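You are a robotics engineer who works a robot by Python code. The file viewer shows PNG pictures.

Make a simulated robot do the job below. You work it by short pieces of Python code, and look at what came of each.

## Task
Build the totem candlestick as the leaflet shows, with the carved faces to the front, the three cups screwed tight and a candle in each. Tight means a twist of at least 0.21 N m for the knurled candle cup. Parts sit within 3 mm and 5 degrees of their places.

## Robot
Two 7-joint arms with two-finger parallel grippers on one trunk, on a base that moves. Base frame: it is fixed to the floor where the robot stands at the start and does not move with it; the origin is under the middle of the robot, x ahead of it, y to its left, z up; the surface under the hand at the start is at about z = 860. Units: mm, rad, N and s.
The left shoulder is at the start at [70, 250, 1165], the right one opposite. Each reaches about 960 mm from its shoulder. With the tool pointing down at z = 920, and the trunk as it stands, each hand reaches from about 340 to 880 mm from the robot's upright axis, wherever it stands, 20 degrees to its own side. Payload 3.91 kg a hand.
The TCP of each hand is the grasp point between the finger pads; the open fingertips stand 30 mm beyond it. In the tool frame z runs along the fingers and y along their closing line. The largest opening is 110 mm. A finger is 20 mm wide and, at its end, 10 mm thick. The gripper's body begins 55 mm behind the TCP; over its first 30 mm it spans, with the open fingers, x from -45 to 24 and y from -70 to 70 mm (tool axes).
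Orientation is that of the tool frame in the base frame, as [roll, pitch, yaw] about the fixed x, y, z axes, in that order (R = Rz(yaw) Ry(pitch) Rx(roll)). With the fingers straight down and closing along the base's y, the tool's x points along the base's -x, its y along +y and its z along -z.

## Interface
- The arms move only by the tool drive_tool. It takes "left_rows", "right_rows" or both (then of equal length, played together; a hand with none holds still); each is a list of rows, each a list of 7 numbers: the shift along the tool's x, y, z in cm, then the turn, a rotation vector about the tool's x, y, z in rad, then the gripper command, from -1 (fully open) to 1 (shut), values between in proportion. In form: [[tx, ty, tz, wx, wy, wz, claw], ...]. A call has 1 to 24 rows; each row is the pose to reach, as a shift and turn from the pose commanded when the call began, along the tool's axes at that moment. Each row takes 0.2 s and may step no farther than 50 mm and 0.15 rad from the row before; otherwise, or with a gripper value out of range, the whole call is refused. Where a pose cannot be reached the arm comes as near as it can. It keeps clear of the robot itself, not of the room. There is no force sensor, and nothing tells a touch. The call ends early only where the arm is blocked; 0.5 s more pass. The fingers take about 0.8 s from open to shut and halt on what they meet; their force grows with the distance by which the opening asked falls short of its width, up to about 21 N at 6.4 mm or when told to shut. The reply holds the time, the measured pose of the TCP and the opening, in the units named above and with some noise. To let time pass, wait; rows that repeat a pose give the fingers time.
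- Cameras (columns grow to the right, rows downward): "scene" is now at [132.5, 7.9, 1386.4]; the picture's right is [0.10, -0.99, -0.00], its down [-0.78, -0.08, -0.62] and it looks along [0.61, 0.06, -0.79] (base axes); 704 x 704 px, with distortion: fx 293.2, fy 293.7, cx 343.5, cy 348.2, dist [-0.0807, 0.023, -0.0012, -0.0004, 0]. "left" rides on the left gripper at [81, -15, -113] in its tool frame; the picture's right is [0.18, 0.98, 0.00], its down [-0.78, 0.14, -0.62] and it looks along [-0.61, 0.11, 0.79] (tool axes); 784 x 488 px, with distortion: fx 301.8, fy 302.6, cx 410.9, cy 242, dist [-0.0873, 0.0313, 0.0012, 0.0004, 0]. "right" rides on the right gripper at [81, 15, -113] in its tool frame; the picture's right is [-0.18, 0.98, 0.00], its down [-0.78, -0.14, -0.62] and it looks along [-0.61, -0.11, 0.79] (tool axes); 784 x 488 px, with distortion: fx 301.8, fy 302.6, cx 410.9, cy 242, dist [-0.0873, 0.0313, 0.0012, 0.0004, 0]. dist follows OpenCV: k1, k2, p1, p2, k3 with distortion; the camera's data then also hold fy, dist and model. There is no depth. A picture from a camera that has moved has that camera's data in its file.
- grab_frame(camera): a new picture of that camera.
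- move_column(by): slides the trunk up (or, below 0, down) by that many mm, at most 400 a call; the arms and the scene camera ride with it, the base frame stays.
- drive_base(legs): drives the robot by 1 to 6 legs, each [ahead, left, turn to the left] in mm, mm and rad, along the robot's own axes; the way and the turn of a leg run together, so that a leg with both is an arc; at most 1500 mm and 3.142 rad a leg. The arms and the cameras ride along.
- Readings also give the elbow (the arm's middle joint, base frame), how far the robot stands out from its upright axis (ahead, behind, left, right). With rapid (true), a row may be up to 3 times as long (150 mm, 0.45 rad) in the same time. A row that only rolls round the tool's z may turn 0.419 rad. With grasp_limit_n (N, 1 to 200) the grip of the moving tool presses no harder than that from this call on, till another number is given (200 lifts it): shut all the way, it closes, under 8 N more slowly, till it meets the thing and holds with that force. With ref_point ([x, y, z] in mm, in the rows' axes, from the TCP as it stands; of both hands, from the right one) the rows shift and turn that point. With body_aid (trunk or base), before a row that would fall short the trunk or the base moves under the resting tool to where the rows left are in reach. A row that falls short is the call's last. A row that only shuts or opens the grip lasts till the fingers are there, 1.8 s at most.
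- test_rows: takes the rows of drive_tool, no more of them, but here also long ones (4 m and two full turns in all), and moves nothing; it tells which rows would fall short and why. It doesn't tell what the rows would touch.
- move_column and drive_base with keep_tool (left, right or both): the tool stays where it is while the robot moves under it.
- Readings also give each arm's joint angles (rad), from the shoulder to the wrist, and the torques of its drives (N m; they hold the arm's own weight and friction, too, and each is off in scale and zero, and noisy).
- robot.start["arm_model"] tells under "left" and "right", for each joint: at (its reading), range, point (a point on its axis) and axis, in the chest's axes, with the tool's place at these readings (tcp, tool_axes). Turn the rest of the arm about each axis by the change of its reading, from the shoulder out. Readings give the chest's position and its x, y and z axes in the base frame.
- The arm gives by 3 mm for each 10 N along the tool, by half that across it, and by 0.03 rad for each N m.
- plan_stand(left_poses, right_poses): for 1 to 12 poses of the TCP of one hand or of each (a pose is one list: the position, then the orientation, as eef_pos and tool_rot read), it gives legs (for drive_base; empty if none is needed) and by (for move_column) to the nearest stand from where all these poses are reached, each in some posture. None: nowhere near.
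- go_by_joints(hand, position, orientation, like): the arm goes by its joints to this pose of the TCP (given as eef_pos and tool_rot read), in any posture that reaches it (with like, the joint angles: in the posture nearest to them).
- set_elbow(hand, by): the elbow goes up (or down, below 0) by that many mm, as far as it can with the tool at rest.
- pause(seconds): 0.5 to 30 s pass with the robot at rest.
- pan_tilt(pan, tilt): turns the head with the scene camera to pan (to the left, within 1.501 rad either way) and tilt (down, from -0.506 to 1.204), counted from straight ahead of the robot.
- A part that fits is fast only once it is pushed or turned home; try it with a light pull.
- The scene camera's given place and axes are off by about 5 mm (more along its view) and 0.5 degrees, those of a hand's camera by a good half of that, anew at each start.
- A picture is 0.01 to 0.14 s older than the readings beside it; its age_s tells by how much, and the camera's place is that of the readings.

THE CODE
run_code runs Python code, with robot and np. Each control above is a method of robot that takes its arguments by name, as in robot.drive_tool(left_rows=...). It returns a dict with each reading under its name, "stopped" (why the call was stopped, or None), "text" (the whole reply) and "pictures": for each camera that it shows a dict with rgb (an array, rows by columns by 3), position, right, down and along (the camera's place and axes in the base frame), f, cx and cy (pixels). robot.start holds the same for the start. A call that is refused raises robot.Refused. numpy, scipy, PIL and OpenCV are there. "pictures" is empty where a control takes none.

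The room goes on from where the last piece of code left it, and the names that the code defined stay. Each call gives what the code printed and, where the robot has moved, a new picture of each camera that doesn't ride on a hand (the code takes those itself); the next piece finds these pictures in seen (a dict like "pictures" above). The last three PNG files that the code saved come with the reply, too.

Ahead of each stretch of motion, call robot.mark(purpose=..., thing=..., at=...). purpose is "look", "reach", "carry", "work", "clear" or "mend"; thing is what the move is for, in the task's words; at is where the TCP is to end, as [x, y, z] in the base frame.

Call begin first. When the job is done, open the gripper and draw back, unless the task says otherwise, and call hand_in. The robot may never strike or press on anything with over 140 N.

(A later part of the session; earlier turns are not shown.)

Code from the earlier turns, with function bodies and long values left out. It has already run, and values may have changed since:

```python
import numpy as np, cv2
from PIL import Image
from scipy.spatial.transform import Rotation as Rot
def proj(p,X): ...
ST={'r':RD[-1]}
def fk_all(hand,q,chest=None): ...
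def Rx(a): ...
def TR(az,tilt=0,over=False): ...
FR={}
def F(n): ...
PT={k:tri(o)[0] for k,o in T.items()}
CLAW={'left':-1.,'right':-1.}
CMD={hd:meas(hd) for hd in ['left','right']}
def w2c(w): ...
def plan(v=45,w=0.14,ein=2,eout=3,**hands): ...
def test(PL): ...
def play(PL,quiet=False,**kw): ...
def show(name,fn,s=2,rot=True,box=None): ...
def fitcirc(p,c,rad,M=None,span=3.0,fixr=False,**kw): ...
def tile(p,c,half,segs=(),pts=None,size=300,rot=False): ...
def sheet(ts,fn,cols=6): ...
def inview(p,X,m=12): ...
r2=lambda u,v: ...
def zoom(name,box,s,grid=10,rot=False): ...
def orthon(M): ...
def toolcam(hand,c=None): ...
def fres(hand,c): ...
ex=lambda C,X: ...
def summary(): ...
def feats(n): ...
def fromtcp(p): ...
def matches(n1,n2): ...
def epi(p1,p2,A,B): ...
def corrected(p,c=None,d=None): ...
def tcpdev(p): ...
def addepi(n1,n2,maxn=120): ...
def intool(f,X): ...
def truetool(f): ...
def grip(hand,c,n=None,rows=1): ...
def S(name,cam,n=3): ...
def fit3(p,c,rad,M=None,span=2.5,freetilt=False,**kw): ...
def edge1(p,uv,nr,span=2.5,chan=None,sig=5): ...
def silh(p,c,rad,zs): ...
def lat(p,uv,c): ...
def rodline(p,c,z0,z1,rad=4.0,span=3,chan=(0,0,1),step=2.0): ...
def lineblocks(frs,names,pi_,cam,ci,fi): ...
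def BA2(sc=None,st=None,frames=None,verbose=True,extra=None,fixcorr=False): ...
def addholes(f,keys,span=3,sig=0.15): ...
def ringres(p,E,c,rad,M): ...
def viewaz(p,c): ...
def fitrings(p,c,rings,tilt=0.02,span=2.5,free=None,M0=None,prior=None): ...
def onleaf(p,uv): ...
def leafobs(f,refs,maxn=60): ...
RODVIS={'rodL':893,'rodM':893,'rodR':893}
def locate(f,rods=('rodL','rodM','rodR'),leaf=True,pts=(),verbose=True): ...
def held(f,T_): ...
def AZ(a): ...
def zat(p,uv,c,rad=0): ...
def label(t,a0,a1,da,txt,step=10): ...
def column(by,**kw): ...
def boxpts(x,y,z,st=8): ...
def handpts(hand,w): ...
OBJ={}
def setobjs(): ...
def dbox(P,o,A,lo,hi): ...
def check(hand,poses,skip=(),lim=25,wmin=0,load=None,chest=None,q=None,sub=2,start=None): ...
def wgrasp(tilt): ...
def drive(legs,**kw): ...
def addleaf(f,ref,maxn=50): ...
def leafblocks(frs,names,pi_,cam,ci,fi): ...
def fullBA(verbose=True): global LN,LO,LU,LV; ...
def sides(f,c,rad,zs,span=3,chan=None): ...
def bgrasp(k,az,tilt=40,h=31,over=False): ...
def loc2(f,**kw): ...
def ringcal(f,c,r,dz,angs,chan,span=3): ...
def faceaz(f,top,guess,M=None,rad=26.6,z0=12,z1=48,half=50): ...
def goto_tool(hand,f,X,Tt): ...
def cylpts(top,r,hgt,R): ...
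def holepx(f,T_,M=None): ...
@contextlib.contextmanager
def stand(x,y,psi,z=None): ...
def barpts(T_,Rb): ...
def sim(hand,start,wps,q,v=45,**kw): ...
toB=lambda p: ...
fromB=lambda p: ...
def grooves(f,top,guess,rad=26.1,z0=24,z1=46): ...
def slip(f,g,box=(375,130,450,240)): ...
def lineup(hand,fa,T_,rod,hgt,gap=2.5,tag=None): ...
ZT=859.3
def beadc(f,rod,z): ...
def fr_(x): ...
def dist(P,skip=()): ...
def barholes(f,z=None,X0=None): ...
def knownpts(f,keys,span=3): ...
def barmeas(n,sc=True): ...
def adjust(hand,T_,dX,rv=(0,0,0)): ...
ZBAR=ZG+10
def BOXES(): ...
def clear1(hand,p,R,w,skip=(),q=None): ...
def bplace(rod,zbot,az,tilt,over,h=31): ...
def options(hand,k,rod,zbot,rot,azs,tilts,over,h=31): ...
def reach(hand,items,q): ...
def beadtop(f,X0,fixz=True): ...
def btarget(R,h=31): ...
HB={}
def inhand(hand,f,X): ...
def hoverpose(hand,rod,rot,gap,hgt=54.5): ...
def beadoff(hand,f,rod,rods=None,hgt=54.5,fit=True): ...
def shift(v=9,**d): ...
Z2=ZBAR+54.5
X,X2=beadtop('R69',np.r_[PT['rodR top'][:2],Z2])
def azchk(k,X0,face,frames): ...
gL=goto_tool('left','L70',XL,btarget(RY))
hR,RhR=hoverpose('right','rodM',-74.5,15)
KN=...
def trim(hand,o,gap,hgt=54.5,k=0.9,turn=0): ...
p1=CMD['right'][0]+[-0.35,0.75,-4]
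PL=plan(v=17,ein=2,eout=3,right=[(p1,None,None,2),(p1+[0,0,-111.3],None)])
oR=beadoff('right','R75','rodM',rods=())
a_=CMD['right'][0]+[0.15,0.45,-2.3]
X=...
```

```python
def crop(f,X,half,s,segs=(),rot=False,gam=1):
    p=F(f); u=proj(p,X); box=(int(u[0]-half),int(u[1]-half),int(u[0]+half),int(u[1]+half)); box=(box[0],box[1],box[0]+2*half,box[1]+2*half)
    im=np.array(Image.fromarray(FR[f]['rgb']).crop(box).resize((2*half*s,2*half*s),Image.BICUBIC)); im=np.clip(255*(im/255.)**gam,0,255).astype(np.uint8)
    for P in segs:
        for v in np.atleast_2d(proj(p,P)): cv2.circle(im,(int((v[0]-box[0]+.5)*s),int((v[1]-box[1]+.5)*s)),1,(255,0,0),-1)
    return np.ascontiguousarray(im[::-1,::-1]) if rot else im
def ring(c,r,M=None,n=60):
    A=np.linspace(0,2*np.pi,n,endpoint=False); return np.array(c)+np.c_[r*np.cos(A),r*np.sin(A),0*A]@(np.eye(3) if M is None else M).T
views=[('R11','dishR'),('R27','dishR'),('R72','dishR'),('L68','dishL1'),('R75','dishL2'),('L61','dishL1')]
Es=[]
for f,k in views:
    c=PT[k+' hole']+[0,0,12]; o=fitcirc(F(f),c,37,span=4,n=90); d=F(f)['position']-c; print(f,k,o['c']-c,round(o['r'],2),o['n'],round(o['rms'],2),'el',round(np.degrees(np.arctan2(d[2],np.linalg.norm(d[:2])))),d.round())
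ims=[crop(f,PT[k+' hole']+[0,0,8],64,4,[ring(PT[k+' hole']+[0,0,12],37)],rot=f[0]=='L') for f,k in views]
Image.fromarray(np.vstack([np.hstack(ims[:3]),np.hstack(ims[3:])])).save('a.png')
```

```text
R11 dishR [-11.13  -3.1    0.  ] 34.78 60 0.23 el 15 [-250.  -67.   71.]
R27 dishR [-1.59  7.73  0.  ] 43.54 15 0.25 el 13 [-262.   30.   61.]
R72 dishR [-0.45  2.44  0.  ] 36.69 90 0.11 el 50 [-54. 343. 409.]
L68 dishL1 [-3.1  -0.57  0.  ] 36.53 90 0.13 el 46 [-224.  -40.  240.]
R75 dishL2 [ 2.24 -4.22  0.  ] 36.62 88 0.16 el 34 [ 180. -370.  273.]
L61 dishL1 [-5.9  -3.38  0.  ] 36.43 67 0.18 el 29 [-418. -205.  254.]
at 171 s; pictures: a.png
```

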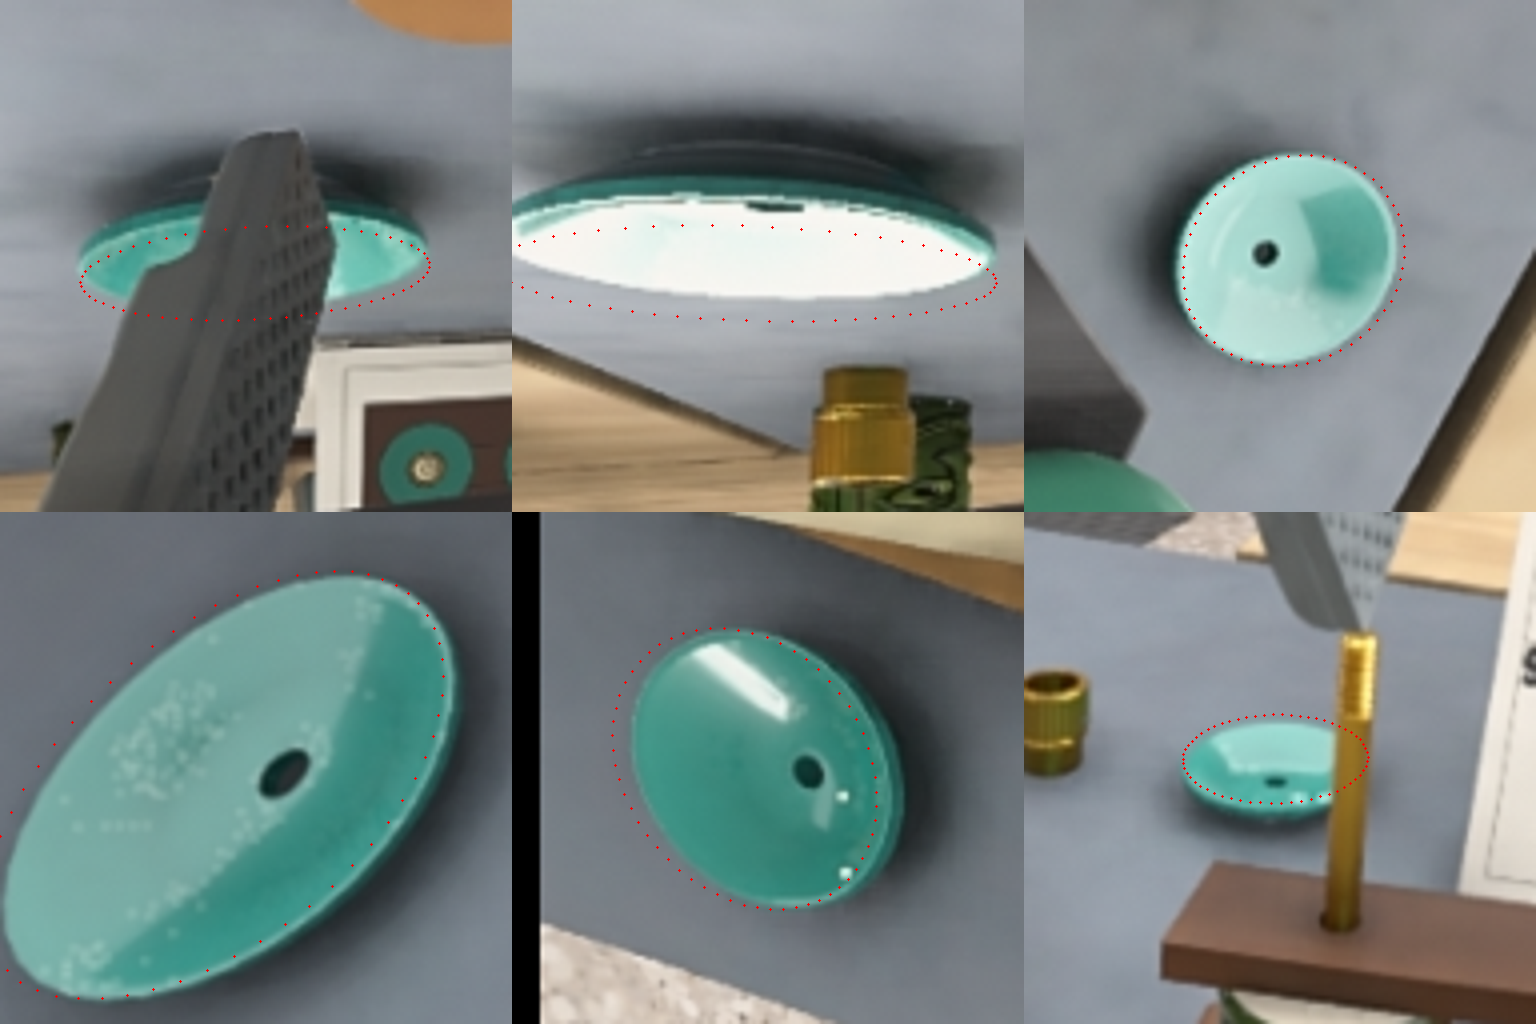

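```python
from scipy.spatial import cKDTree
def armcloud(hand,p,R,c,q,load=None):
    P=[X@R.T+p for X in handpts(hand,55*(1-c)).values()]; rr=[np.zeros(len(x)) for x in P]; J=fk_all(hand,q)[2]
    P+=[np.linspace(J[3],J[5],20),np.linspace(J[1],J[3],12)]; rr+=[np.full(20,55.),np.full(12,60.)]
    if load is not None: P.append(load@R.T+p); rr.append(np.zeros(len(load)))
    return np.vstack(P),np.concatenate(rr)
def both(PL,lim=30,**kw):
    "kw: left=dict(load=,skip=), right=..."
    qs={}; ps={}
    n=len(next(iter(PL.values())))
    for hd in('left','right'):
        if hd in PL: qs[hd]=check(hd,PL[hd],lim=lim,sub=3,**kw.get(hd,{})); ps[hd]=PL[hd]
        else: qs[hd]=[ST['r'][hd+'_joint angles']]*n; ps[hd]=[(*CMD[hd],CLAW[hd])]*n
    ds=[]
    for i in range(n):
        (A,ra),(B,rb)=[armcloud(hd,*ps[hd][i],qs[hd][i],kw.get(hd,{}).get('load')) for hd in('left','right')]
        A,ra,B,rb=A[::2],ra[::2],B[::2],rb[::2]; m=1e9
        for r_ in np.unique(rb):
            d,_=cKDTree(B[rb==r_]).query(A); m=min(m,(d-ra-r_).min())
        ds.append(round(m))
    n,tx=test(PL); print('arms apart',min(ds),'@',int(np.argmin(ds)),'|',n,tx); return 'every row' in tx
DR,DH,DHOLE=36.7,13.5,4.8
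def dgrasp(k,az,tilt,over,zt):
    R=TR(az,tilt,over); return np.r_[PT[k+' hole'][:2],ZT+DH]-R@[0,0,zt],R
pD,RD=dgrasp('dishR',95,20,True,23.5)
hL,RhL=hoverpose('left','rodM',-0.6,15); pr,Rr=CMD['right']
wr=[(pr-Rr[:,2]*75+[0,0,25],Rr,None,40),([480,-215,1110],TR(70,22,True),None,120),(pD+[0,-10,130],RD,w2c(94),80),(pD+[0,0,42],RD,w2c(94))]
wl=[(gL+[0,-5,170],None,None,70),(hL+[5,170,25],RhL,None,120),(hL+[0,25,12],RhL,None,20),(hL,RhL)]
PL=plan(v=44,left=wl,right=wr)
both(PL,lim=35,left=dict(load=cylpts(HB['left']['T'],28,54.5,HB['left']['Rt']),skip=('yellow','table')))
```

```text
left ik err 0.0 q [ 1.49  0.62 -1.36  2.04  1.59 -1.75  1.31] elbow [ 348.  343. 1270.] | load-rodM 23@14, cam-candle2 31@0, finger-rodM 34@15
right ik err 0.0 q [ 1.25  1.12 -1.7   2.04 -1.71  0.96 -0.55] elbow [ 422. -734. 1232.] | finger-blue2 3@0, body-rodM 15@0, finger-red2R 16@0, finger-bar 20@0, finger-red2L 24@0, body-red2R 25@0, finger-rodM 28@0, body-rodR 29@0, finger-beadM 30@0, finger-dishR 31@15, finger-rodR 33@0
arms apart 249 @ 2 | 16 every row is in reach
at 171 s; pictures: scene
```

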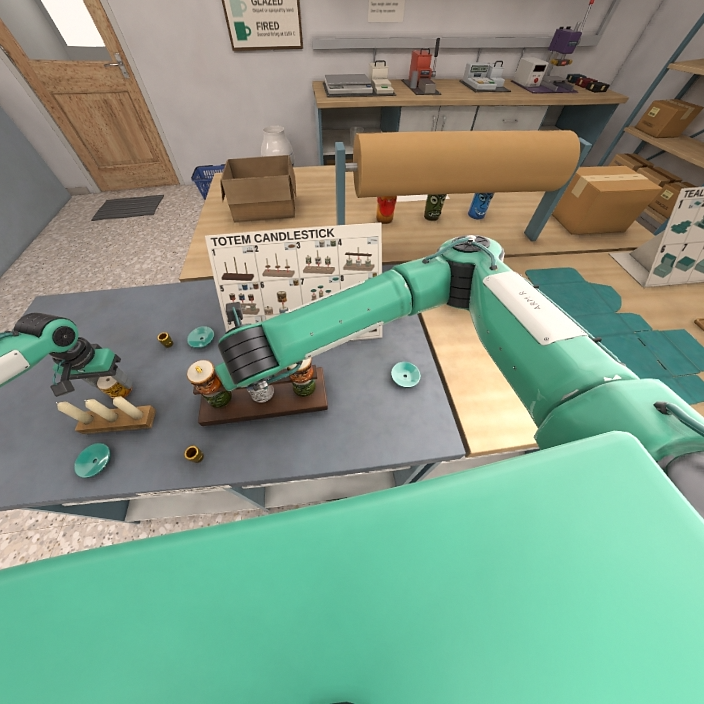

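```python
robot.mark(purpose='carry',thing='yellow bead',at=list(map(float,hL-[0,0,85.2])))
play(PL); del OBJ['yellow']; KN=[k for k in KN]
S('R77','right'); S('L77','left'); S('S77','scene'); show('R77','a.png',rot=False); show('L77','b.png')
oL=beadoff('left','L77','rodM',rods=())
```

```text
t 175.3 left [ 496.9    9.9 1144. ] err [-1.45 -1.11 -1.72] [-0.07 -0.18  0.62] w 54.2 q [1.513, 0.628, -1.361, 2.054, 1.604, -1.747, 1.332] elb [347.0, 342.2, 1270.1] chest [53.6, -199.7, 1286.9]
t 175.3 right [ 565.6 -351.5  939.9] err [ 2.57 -1.5   3.02] [-0.23  0.01 -0.11] w 93.5 q [1.288, 1.131, -1.71, 2.063, -1.696, 0.979, -0.534] elb [419.3, -739.1, 1232.1] chest [53.6, -199.7, 1286.9]
["left joints allow a turn about the tool's z of: [4.189, -1.571]", "right joints allow a turn about the tool's z of: [3.491, -2.443]"]
cupL1 top [-0.44 -1.18] | dishR hole [-0.04 -0.76] | dishL2 hole [-1.92 -1.17] | 
L77 leaf 42 0.04 {} vs tcp [ 0.07  0.01 -0.05] [0.47 0.45 1.28] sd [0.27 0.27 0.14]
   disc shift [-0.02  0.02  0.  ] 25.51 73
left bottom offset [ 1.16  1.72 14.7 ] lean [-0.15 -0.15] turn -0.34
at 175 s; pictures: scene, a.png, b.png
```

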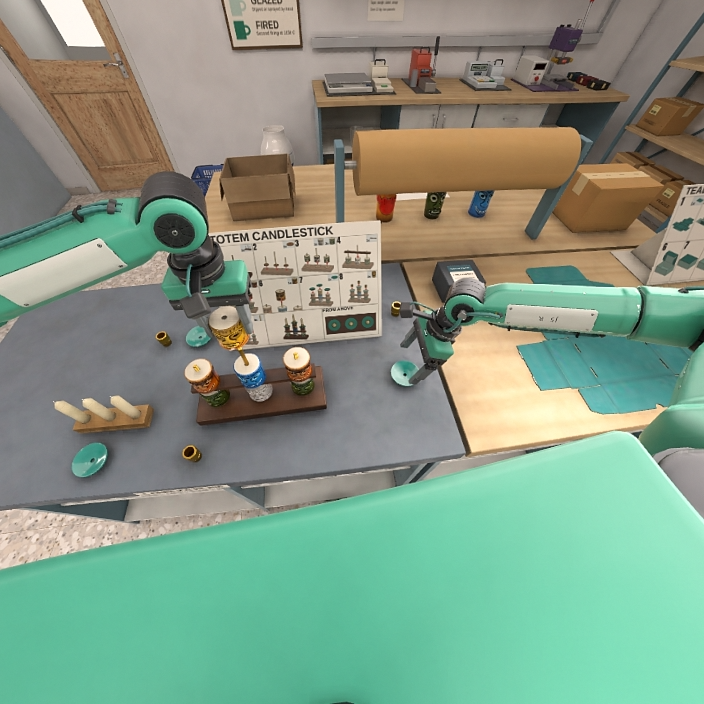

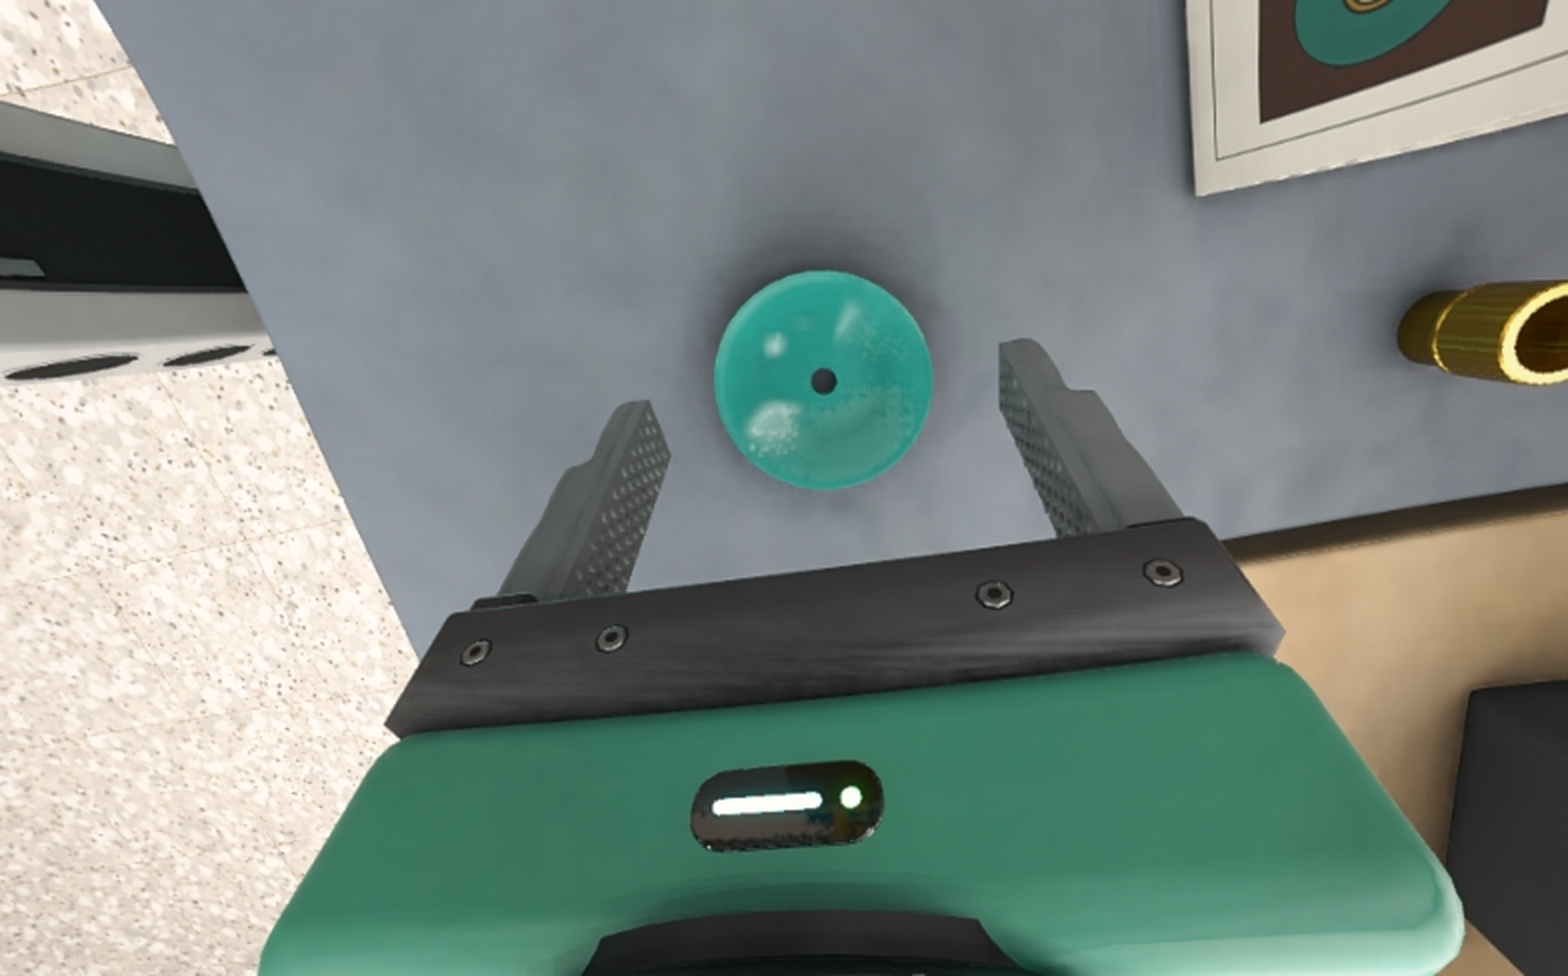

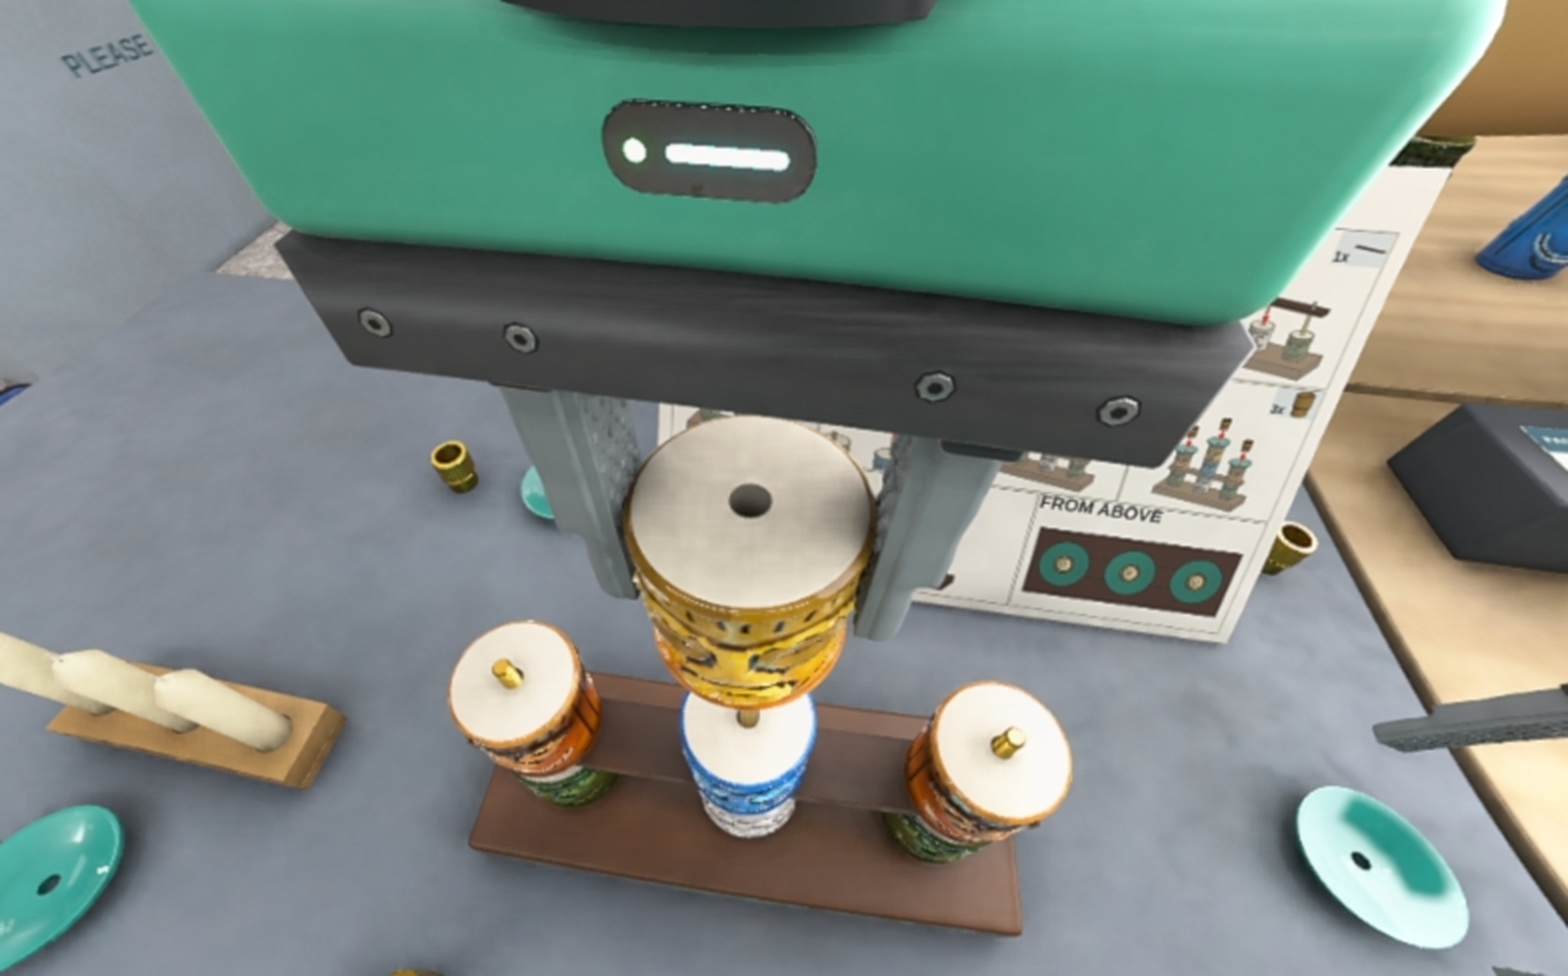

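```python
PT['discL']=np.array([480.9,107.8,1012.2]); PT['discR']=np.array([513.1,-89.7,1012.2])
_kp=knownpts
def knownpts(f,keys,span=3):
    out=_kp(f,[k for k in keys if not k.startswith('disc')],span); p=F(f)
    for k in keys:
        if k.startswith('disc') and inview(p,PT[k],20):
            o=fitcirc(p,PT[k],25.56,span=span if f[0]!='S' else 1.2,n=90,chan=(0,-.3,-.7))
            if o and o['n']>65 and o['rms']<0.25 and abs(o['r']-25.56)<0.6: out.append((PT[k],o['uv'],0.25)); print(k,(o['uv']-proj(p,PT[k])).round(2),end=' | ')
    return out
KN+=['discL','discR']
oL=beadoff('left','L77','rodM',rods=())
def dishfit(f,X0,M=None,span=4):
    "X0: hole top. returns hole top by the given height, and rim centre"
    p=F(f); ax=np.array([0,0,1.]) if M is None else M[:,2]
    h_=fitcirc(p,X0,4.45,M,span=span,n=36,chan=(0.3,0.5,0.2)); o=fitcirc(p,h_['c']+ax*(DH-DHOLE),DR,M,span=3,n=120,chan=(0.5,-0.5,0))
    print(f,'hole',h_['c'],round(h_['r'],2),h_['n'],'rim',o['c']-h_['c'],round(o['r'],2),o['n'],round(o['rms'],2)); return h_['c'],o
XD,o=dishfit('R77',PT['dishR hole'])
gD=goto_tool('right','R77',XD+[0,0,DH-DHOLE],np.array([0,0,23.5])); print(gD-pD)
PL=plan(v=13,ein=1,eout=2,left=[trim('left',oL,3)],right=[(gD,RD,w2c(88))]); check('right',PL['right'],lim=20); play(PL)
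S('L78','left'); S('R78','right'); oL=beadoff('left','L78','rodM',rods=()); XD,o=dishfit('R78',PT['dishR hole']); print(intool('R78',XD+[0,0,DH-DHOLE]))
```

```text
cupL1 top [ 0.13 -0.11] | dishR hole [ 0.15 -0.2 ] | dishL2 hole [-0.16 -0.15] | 
discL [ 0.7  -0.22] | discR [ 0.48 -0.22] | L77 leaf 42 0.04 {} vs tcp [ 0.09  0.04 -0.04] [0.81 0.13 1.27] sd [0.22 0.22 0.13]
   disc shift [-0.02  0.02  0.  ] 25.51 73
left bottom offset [ 1.41  1.47 14.66] lean [-0.12 -0.17] turn -0.33
R77 hole [ 561.53 -342.49  864.17] 4.55 36 rim [-0.05 -0.02  8.7 ] 36.71 120 0.09
[-3.24  1.4  -2.99]
right ik err 0.0 q [ 1.21  1.09 -1.75  2.   -1.76  0.89 -0.54] elbow [ 429. -727. 1212.] | finger-table 1@4, finger-dishR 3@4
t 177.0 left [ 495.8    7.3 1134. ] err [-1.38 -2.52 -0.06] [ 0.19 -0.16  0.62] w 54.2 q [1.494, 0.627, -1.372, 2.061, 1.581, -1.735, 1.337] elb [343.6, 346.9, 1262.4] chest [53.6, -199.8, 1286.9]
t 177.0 right [ 563.5 -348.9  895. ] err [ 3.71 -0.3   3.11] [-0.12  0.02 -0.11] w 88.2 q [1.208, 1.093, -1.733, 2.009, -1.763, 0.906, -0.536] elb [423.8, -729.1, 1210.4] chest [53.6, -199.8, 1286.9]
["left joints allow a turn about the tool's z of: [4.189, -1.571]", "right joints allow a turn about the tool's z of: [3.491, -2.443]"]
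cupL1 top [-0.08 -0.9 ] | dishR hole [-0.67 -0.91] | dishL2 hole [ 0.38 -1.74] | 
discL [-0.16 -1.26] | discR [-0.83 -1.11] | L78 leaf 34 0.06 {} vs tcp [ 0.01 -0.02 -0.06] [ 0.81  0.94 -0.12] sd [0.2  0.18 0.11]
   disc shift [0.06 0.04 0.  ] 25.55 73
left bottom offset [ 0.38 -0.51  3.32] lean [-0.06 -0.19] turn -0.35
R78 hole [ 561.92 -342.15  864.17] 4.58 35 rim [-0.04 -0.02  8.7 ] 36.76 120 0.11
[-1.   -0.72 23.11]
at 177 s; pictures: scene
```

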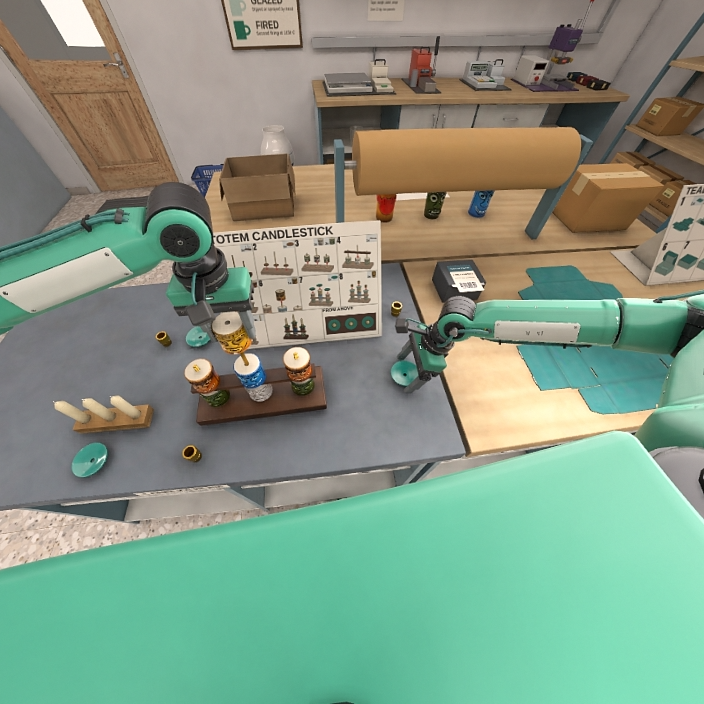

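```python
pl,Rl=CMD['left']; pr,Rr=CMD['right']
PL=plan(v=4,ein=1,eout=1,left=[(pl+[-0.25,0.35,-11],Rl)]); n=len(PL['left']); pr2=pr+Rr@[-0.6,-0.5,0]
PL['right']=[(pr2,Rr,w2c(w_)) for w_ in np.linspace(88,69,n+1)[1:]]
play(PL)
S('L79','left'); S('R79','right'); oL=beadoff('left','L79','rodM',rods=()); XD,o=dishfit('R79',PT['dishR hole']); print(intool('R79',XD+[0,0,DH-DHOLE]))
show('R79','a.png',rot=False)
```

```text
t 178.1 left [ 495.8    9.6 1124. ] err [-1.13 -0.57  0.94] [ 0.07 -0.18  0.62] w 54.2 q [1.478, 0.63, -1.382, 2.061, 1.56, -1.723, 1.332] elb [344.1, 346.5, 1258.4] chest [53.5, -199.8, 1287.0]
t 178.1 right [ 562.3 -349.6  895.3] err [ 2.96 -0.4   3.61] [-0.01  0.09 -0.03] w 70.1 q [1.206, 1.096, -1.733, 2.009, -1.759, 0.904, -0.541] elb [422.3, -730.0, 1211.1] chest [53.5, -199.8, 1287.0]
["left joints allow a turn about the tool's z of: [4.189, -1.571]", "right joints allow a turn about the tool's z of: [3.491, -2.443]"]
cupL1 top [ 0.61 -0.73] | dishR hole [-0.67 -1.  ] | 
discL [ 1.63 -0.92] | discR [ 0.48 -0.76] | L79 leaf 36 0.06 {} vs tcp [ 0.06 -0.02 -0.03] [ 1.14 -0.74 -0.88] sd [0.2  0.21 0.22]
   disc shift [-0.01  0.02  0.  ] 25.5 71
left bottom offset [ 0.72  0.19 -7.42] lean [-0.07 -0.12] turn -0.33
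R79 hole [ 561.59 -341.9   864.17] 4.6 36 rim [-0.11 -0.    8.7 ] 36.81 100 0.13
[-0.16  0.1  23.58]
at 178 s; pictures: scene, a.png
```

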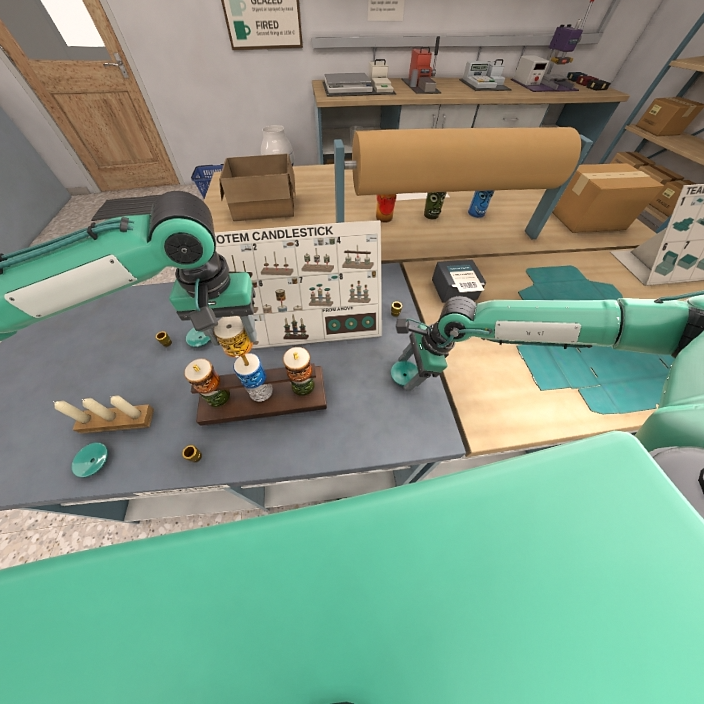

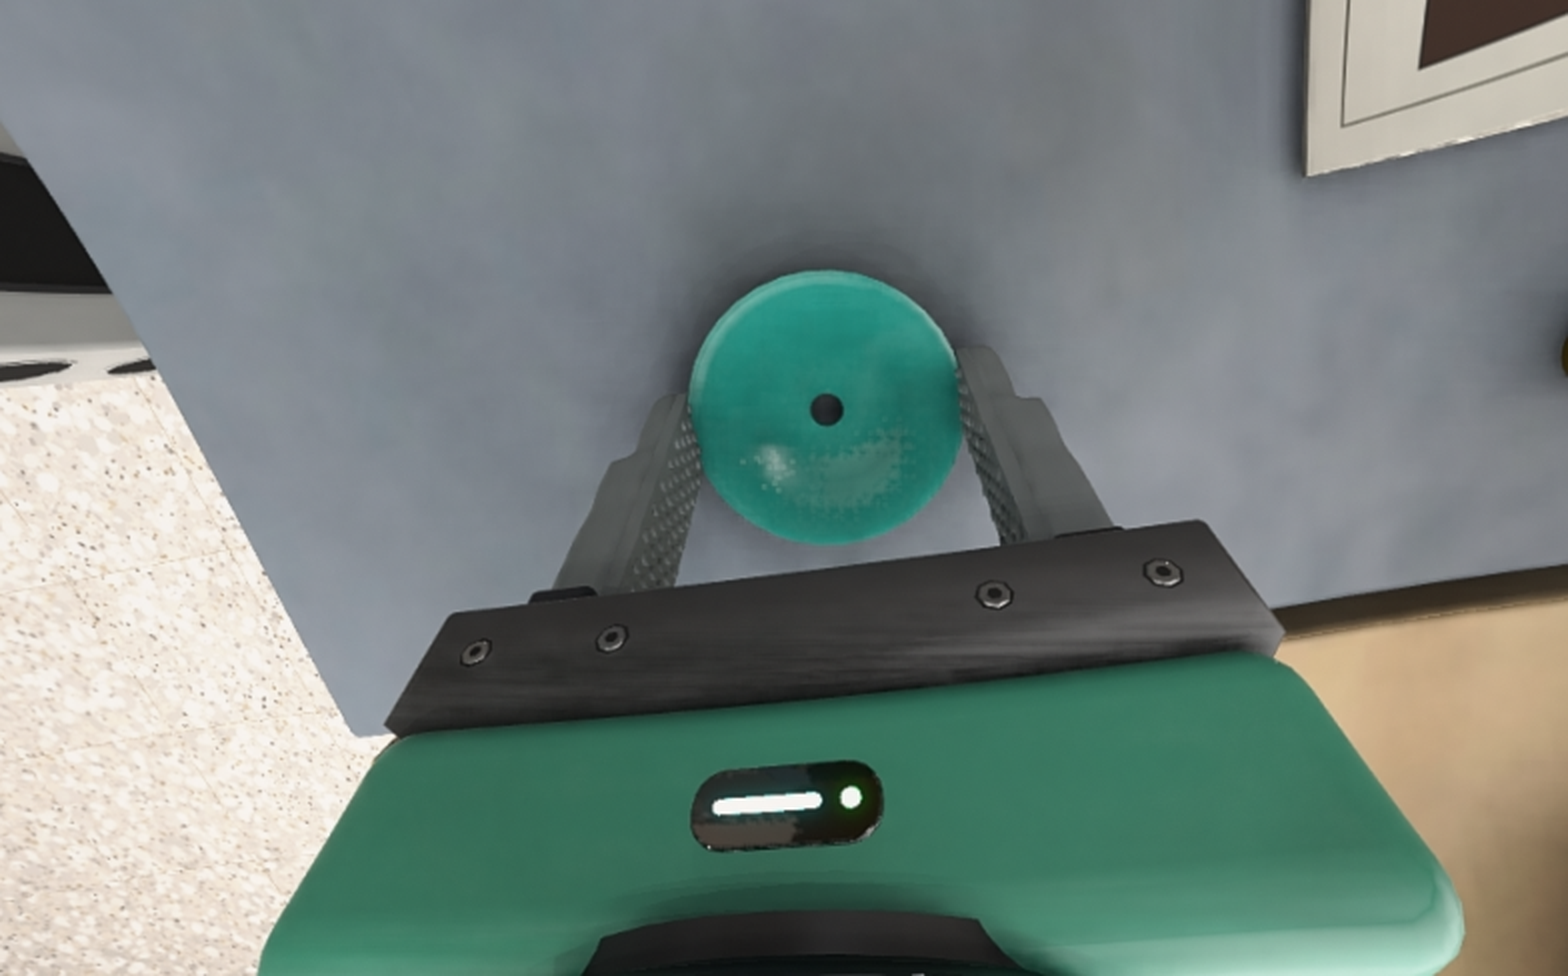

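```python
inhand('right','R79',XD)
p1=CMD['left'][0]+[-0.5,-0.1,-4]
PL=plan(v=15,ein=1,eout=3,left=[(p1,None,None,2),(p1+[0,0,-57.5],None)]); check('left',PL['left'],lim=25); play(PL)
S('L80','left'); show('L80','b.png'); oL=beadoff('left','L80','rodM',rods=()); print('seat at',1012.3-1082.2); print(faceaz('L80',held('L80',HB['left']['T']),189.3))
```

```text
left ik err 0.0 q [ 1.38  0.64 -1.45  2.05  1.44 -1.64  1.29] elbow [ 338.  345. 1227.] | finger-rodM -3@1, finger-blue2 20@6
t 179.8 left [ 495.3    9.9 1060.8] err [-1.13 -0.17 -0.76] [ 0.08 -0.29  0.62] w 54.2 q [1.381, 0.639, -1.445, 2.065, 1.435, -1.651, 1.319] elb [337.7, 344.0, 1226.5] chest [53.7, -199.9, 1287.0]
["left joints allow a turn about the tool's z of: [4.189, -1.745]"]
dishR hole [2.31 0.19] | 
discL [ 1.3  -0.93] | discR [ 2.31 -0.56] | L80 leaf 15 0.07 {} vs tcp [ 0.03  0.02 -0.04] [ 0.39 -1.    0.62] sd [0.15 0.18 0.17]
   disc shift [-0.04  0.02  0.  ] 25.47 71
left bottom offset [ -0.56   0.14 -69.2 ] lean [-0.14 -0.1 ] turn -0.33
seat at -69.90000000000009
(np.float64(189.3), np.float64(0.71))
at 180 s; pictures: scene, b.png
```

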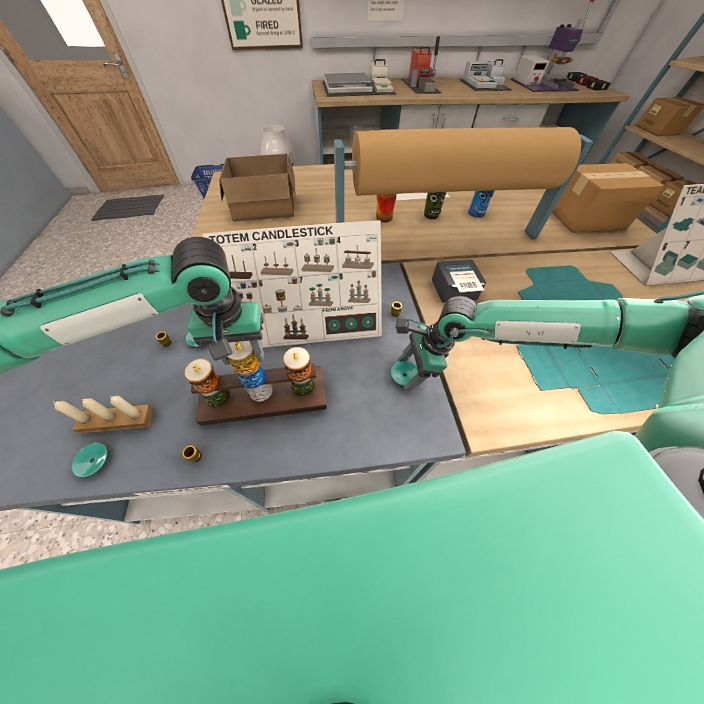

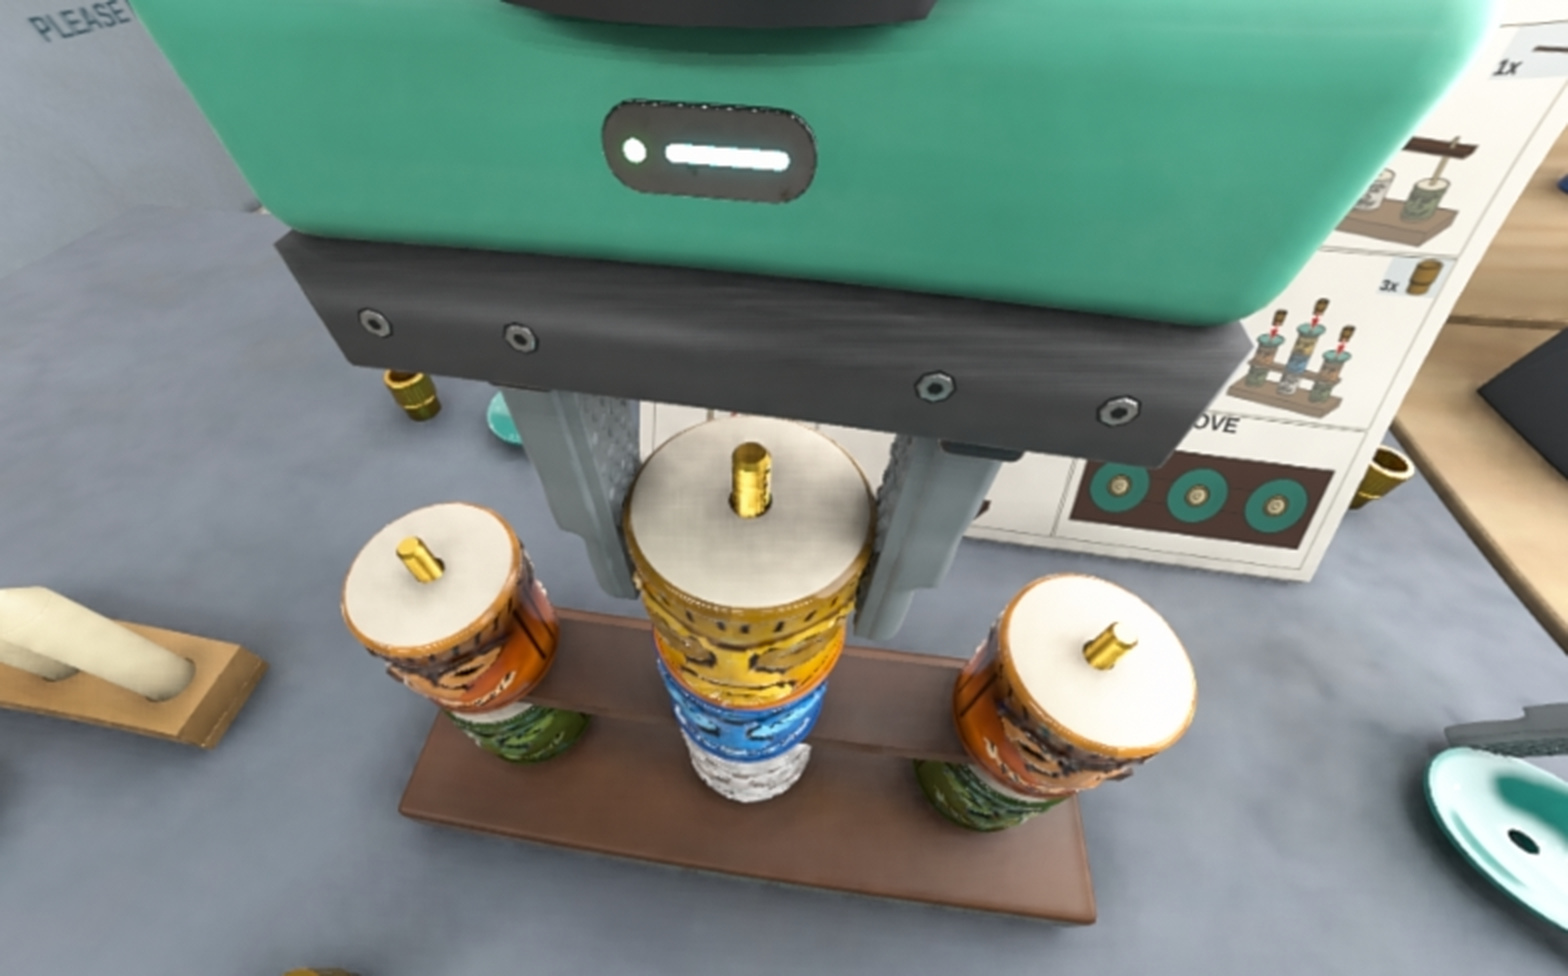

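```python
for f in ('L77','L78'): print('blue face',faceaz(f,beadtop(f,np.r_[PT['rodM top'][:2],1012.3])[0],189.3))
robot.mark(purpose='clear',thing='yellow bead',at=list(map(float,CMD['left'][0]-[0,0,0.7])))
a_=CMD['left'][0]+[0.3,0,-0.7]
play({'left':[(a_,CMD['left'][1],1.0),(a_,CMD['left'][1],w2c(76))]})
Z3=1066.8; OBJ['yellow3']=(PT['rodM top'][:2],28.5,Z2,Z3); RODVIS['rodM']=Z3+3; KN.remove('dishR hole')
S('L81','left'); locate('L81',rods=(),pts=knownpts('L81',KN)); X,X2=beadtop('L81',np.r_[PT['rodM top'][:2],Z3]); print(X2,faceaz('L81',X,189.3))
def dishpts(H): 
    return np.vstack([cylpts(H['T']+H['ax']*(DH+1.5-DHOLE),DR,4,H['Rt']),cylpts(H['T'],22,DHOLE,H['Rt']),cylpts(H['T'],5,DHOLE,H['Rt'])])
hR,RhR=hoverpose('right','rodR',0,14,DHOLE); pr,Rr=CMD['right']; pl,Rl=CMD['left']
pD1,RD1=dgrasp('dishL1',-60,0,False,21)
wr=[(pr+[-5,15,150],None,None,90),(hR+[10,-70,20],RhR,None,50),(hR,RhR)]
wl=[(pl+[0,0,70],Rl,None,35),([585,165,1125],TR(-35),w2c(94),110),(pD1+[-10,5,130],RD1,None,60),(pD1+[0,0,42],RD1,w2c(94))]
PL=plan(v=44,left=wl,right=wr)
both(PL,lim=40,right=dict(load=dishpts(HB['right']),skip=('dishR','table')))
sim('left',PL['left'][-1],[(pD1,RD1,w2c(88))],np.array([1.21,0.61,-1.5,1.17,1.35,-1.34,-0.5]),skip=('dishL1','table'),lim=45)
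```

```text
L77 disc [ 496.09    9.54 1012.3 ] 26.08 47 0.21 hole [-0.12  0.24  0.  ] 4.7
Traceback (most recent call last):
  File "code126", line 1, in <module>
    for f in ('L77','L78'): print('blue face',faceaz(f,beadtop(f,np.r_[PT['rodM top'][:2],1012.3])[0],189.3))
                                              ~~~~~~^^^^^^^^^^^^^^^^^^^^^^^^^^^^^^^^^^^^^^^^^^^^^^^^^^^^^^^^
  File "code50", line 23, in faceaz
    return round(guess+0.5*(ds[j]+0.5*(y0-y2)/(y0-2*y1+y2)),1),round(y1,2)
                                  ~~~~~~~~~~~^^~~~~~~~~~~~
ZeroDivisionError: float division by zero
at 180 s; pictures: none, as the robot has not moved
```

```python
robot.mark(purpose='clear',thing='yellow bead',at=list(map(float,CMD['left'][0]-[0,0,0.7])))
a_=CMD['left'][0]+[0.3,0,-0.7]
play({'left':[(a_,CMD['left'][1],1.0),(a_,CMD['left'][1],w2c(76))]})
Z3=1066.8; OBJ['yellow3']=(PT['rodM top'][:2],28.5,Z2,Z3); RODVIS['rodM']=Z3+3; KN.remove('dishR hole')
S('L81','left'); locate('L81',rods=(),pts=knownpts('L81',KN)); X,X2=beadtop('L81',np.r_[PT['rodM top'][:2],Z3]); print(X2,faceaz('L81',X,189.3))
def dishpts(H): 
    return np.vstack([cylpts(H['T']+H['ax']*(DH+1.5-DHOLE),DR,4,H['Rt']),cylpts(H['T'],22,DHOLE,H['Rt']),cylpts(H['T'],5,DHOLE,H['Rt'])])
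hR,RhR=hoverpose('right','rodR',0,14,DHOLE); pr,Rr=CMD['right']; pl,Rl=CMD['left']
pD1,RD1=dgrasp('dishL1',-60,0,False,21)
wr=[(pr+[-5,15,150],None,None,90),(hR+[10,-70,20],RhR,None,50),(hR,RhR)]
wl=[(pl+[0,0,70],Rl,None,35),([585,165,1125],TR(-35),w2c(94),110),(pD1+[-10,5,130],RD1,None,60),(pD1+[0,0,42],RD1,w2c(94))]
PL=plan(v=44,left=wl,right=wr)
both(PL,lim=40,right=dict(load=dishpts(HB['right']),skip=('dishR','table')))
sim('left',PL['left'][-1],[(pD1,RD1,w2c(88))],np.array([1.21,0.61,-1.5,1.17,1.35,-1.34,-0.5]),skip=('dishL1','table'),lim=45)
locate('S77',rods=(),pts=knownpts('S77',KN)); print('blue, scene',faceaz('S77',np.r_[PT['rodM top'][:2],1012.3],189.3))
```

```text
t 180.5 left [ 496.6    8.9 1061. ] err [-0.13 -1.17  0.14] [ 0.19 -0.16  0.62] w 76.6 q [1.379, 0.637, -1.447, 2.063, 1.433, -1.651, 1.319] elb [338.2, 347.1, 1223.1] chest [53.4, -199.9, 1287.0]
["left joints allow a turn about the tool's z of: [4.189, -1.745]"]

discL [0.37 1.03] | discR [0.89 1.42] | L81 leaf 15 0.06 {} vs tcp [ 0.   -0.03 -0.04] [-0.75 -0.57 -0.34] sd [0.15 0.17 0.18]
L81 disc [ 495.99    8.47 1066.8 ] 25.53 80 0.21 hole [-0.21  0.06  0.  ] 4.68
[ 496.08    8.5  1066.67] (np.float64(189.2), np.float64(0.72))
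left ik err 0.0 q [ 1.27  0.63 -1.49  1.23  1.38 -1.4  -0.66] elbow [ 331.  341. 1191.] | finger-yellow3 8@1, finger-rodM 19@3, finger-blue2 25@0, finger-dishL1 31@13, finger-red2L 32@0, finger-red2R 34@0, body-rodM 39@0
right ik err 0.0 q [ 1.5   0.51 -1.59  2.04 -1.68  1.2   0.08] elbow [ 558. -530. 1261.] | load-rodR 11@13, load-red2R 26@13, finger-red2R 30@13, finger-rodR 32@13, load-yellow3 34@13
arms apart 232 @ 13 | 14 every row is in reach
left ik err 0.0 q [ 1.22  0.6  -1.5   1.17  1.36 -1.34 -0.68] elbow [ 334.  332. 1173.] | body-leaflet 33@2
   rows 3 elbow z min 1173
cupM top [-0.03  0.07] | dishL1 hole [ 0.15 -0.34] | cupL1 top [0.01 0.07] | dishL2 hole [-0.03 -0.17] | 
discL [ 0.29 -0.01] | S77 leaf 38 0.05 {} vs tcp [-0.    0.    0.02] [-0.    0.12 -0.07] sd [0.23 0.22 0.22]
blue, scene (np.float64(186.9), np.float64(0.37))
at 181 s; pictures: scene
```

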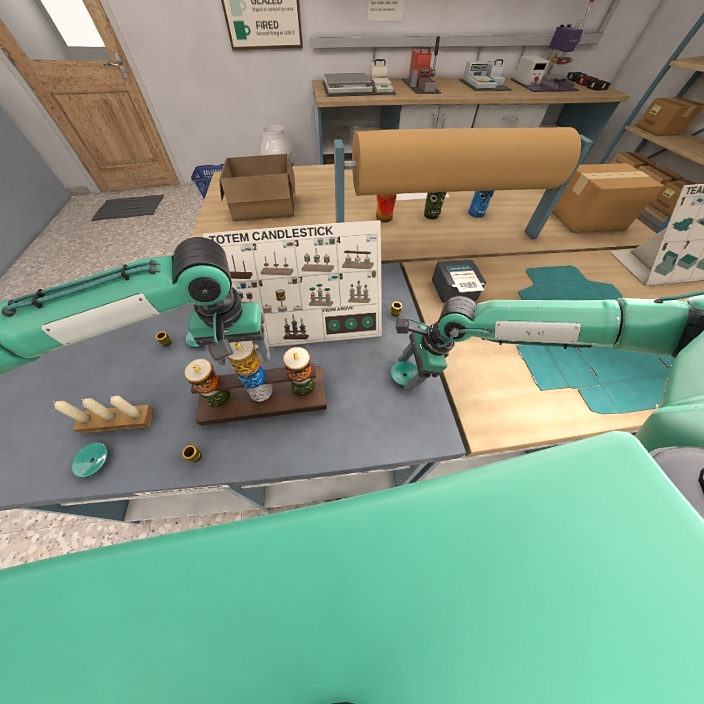

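```python
robot.mark(purpose='carry',thing='teal dish',at=list(map(float,hR-[0,0,29])))
play(PL); del OBJ['dishR']
S('R82','right'); S('L82','left'); S('S82','scene'); show('R82','a.png',rot=False); show('L82','b.png')
def dishoff(hand,f,rod,keys):
    H=HB[hand]; locate(f,rods=(),pts=knownpts(f,keys)); t,Rt=truetool(f); X=t+Rt@H['T']; ax=Rt@H['ax']
    M=Rot.from_rotvec(np.cross([0,0,1],ax)).as_matrix(); p=F(f)
    h_=fitcirc(p,X,4.55,M,span=2,n=36); o=fitcirc(p,X+ax*(DH-DHOLE),DR,M,span=2.5,n=120)
    print('   hole shift',(h_['c']-X).round(2),round(h_['r'],2),h_['n'],'rim shift',(o['c']-X-ax*(DH-DHOLE)).round(2),round(o['r'],2),o['n'],round(o['rms'],2))
    off=X-ax*DHOLE-PT[rod+' top']; print(hand,'bottom offset',off,'lean',np.degrees(ax[:2])); return off,ax
KN=['cupM top','cupL1 top','dishL2 hole','discL','cupR top']
oR=dishoff('right','R82','rodR',KN); XD,o=dishfit('L82',PT['dishL1 hole'])
```

```text
t 184.5 left [674.4 218.9 936.4] err [-1.19 -2.06  0.6 ] [ 0.13 -0.23  0.55] w 94.2 q [1.279, 0.649, -1.485, 1.269, 1.368, -1.408, -0.625] elb [326.3, 348.2, 1193.0] chest [55.6, -199.4, 1285.9]
t 184.5 right [ 512.9  -96.1 1075.7] err [2.57 0.72 2.16] [-0.18  0.07 -0.09] w 70.1 q [1.522, 0.518, -1.599, 2.044, -1.665, 1.197, 0.089] elb [555.4, -528.4, 1267.0] chest [55.6, -199.4, 1285.9]
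["left joints allow a turn about the tool's z of: [2.269, -3.665]", "right joints allow a turn about the tool's z of: [2.967, -2.967]"]

R82 leaf 171 0.07 {} vs tcp [ 0.06 -0.02 -0.04] [ 1.25 -1.56 -0.51] sd [0.21 0.25 0.15]
   hole shift [ 0.15  0.48 -0.  ] 4.16 27 rim shift [-0.07  0.1  -0.  ] 36.75 98 0.17
right bottom offset [ 1.   -0.18 12.21] lean [-0.03  0.12]
L82 hole [675.24 221.03 863.97] 4.47 36 rim [-0.04  0.03  8.7 ] 36.8 116 0.17
at 185 s; pictures: scene, a.png, b.png
```

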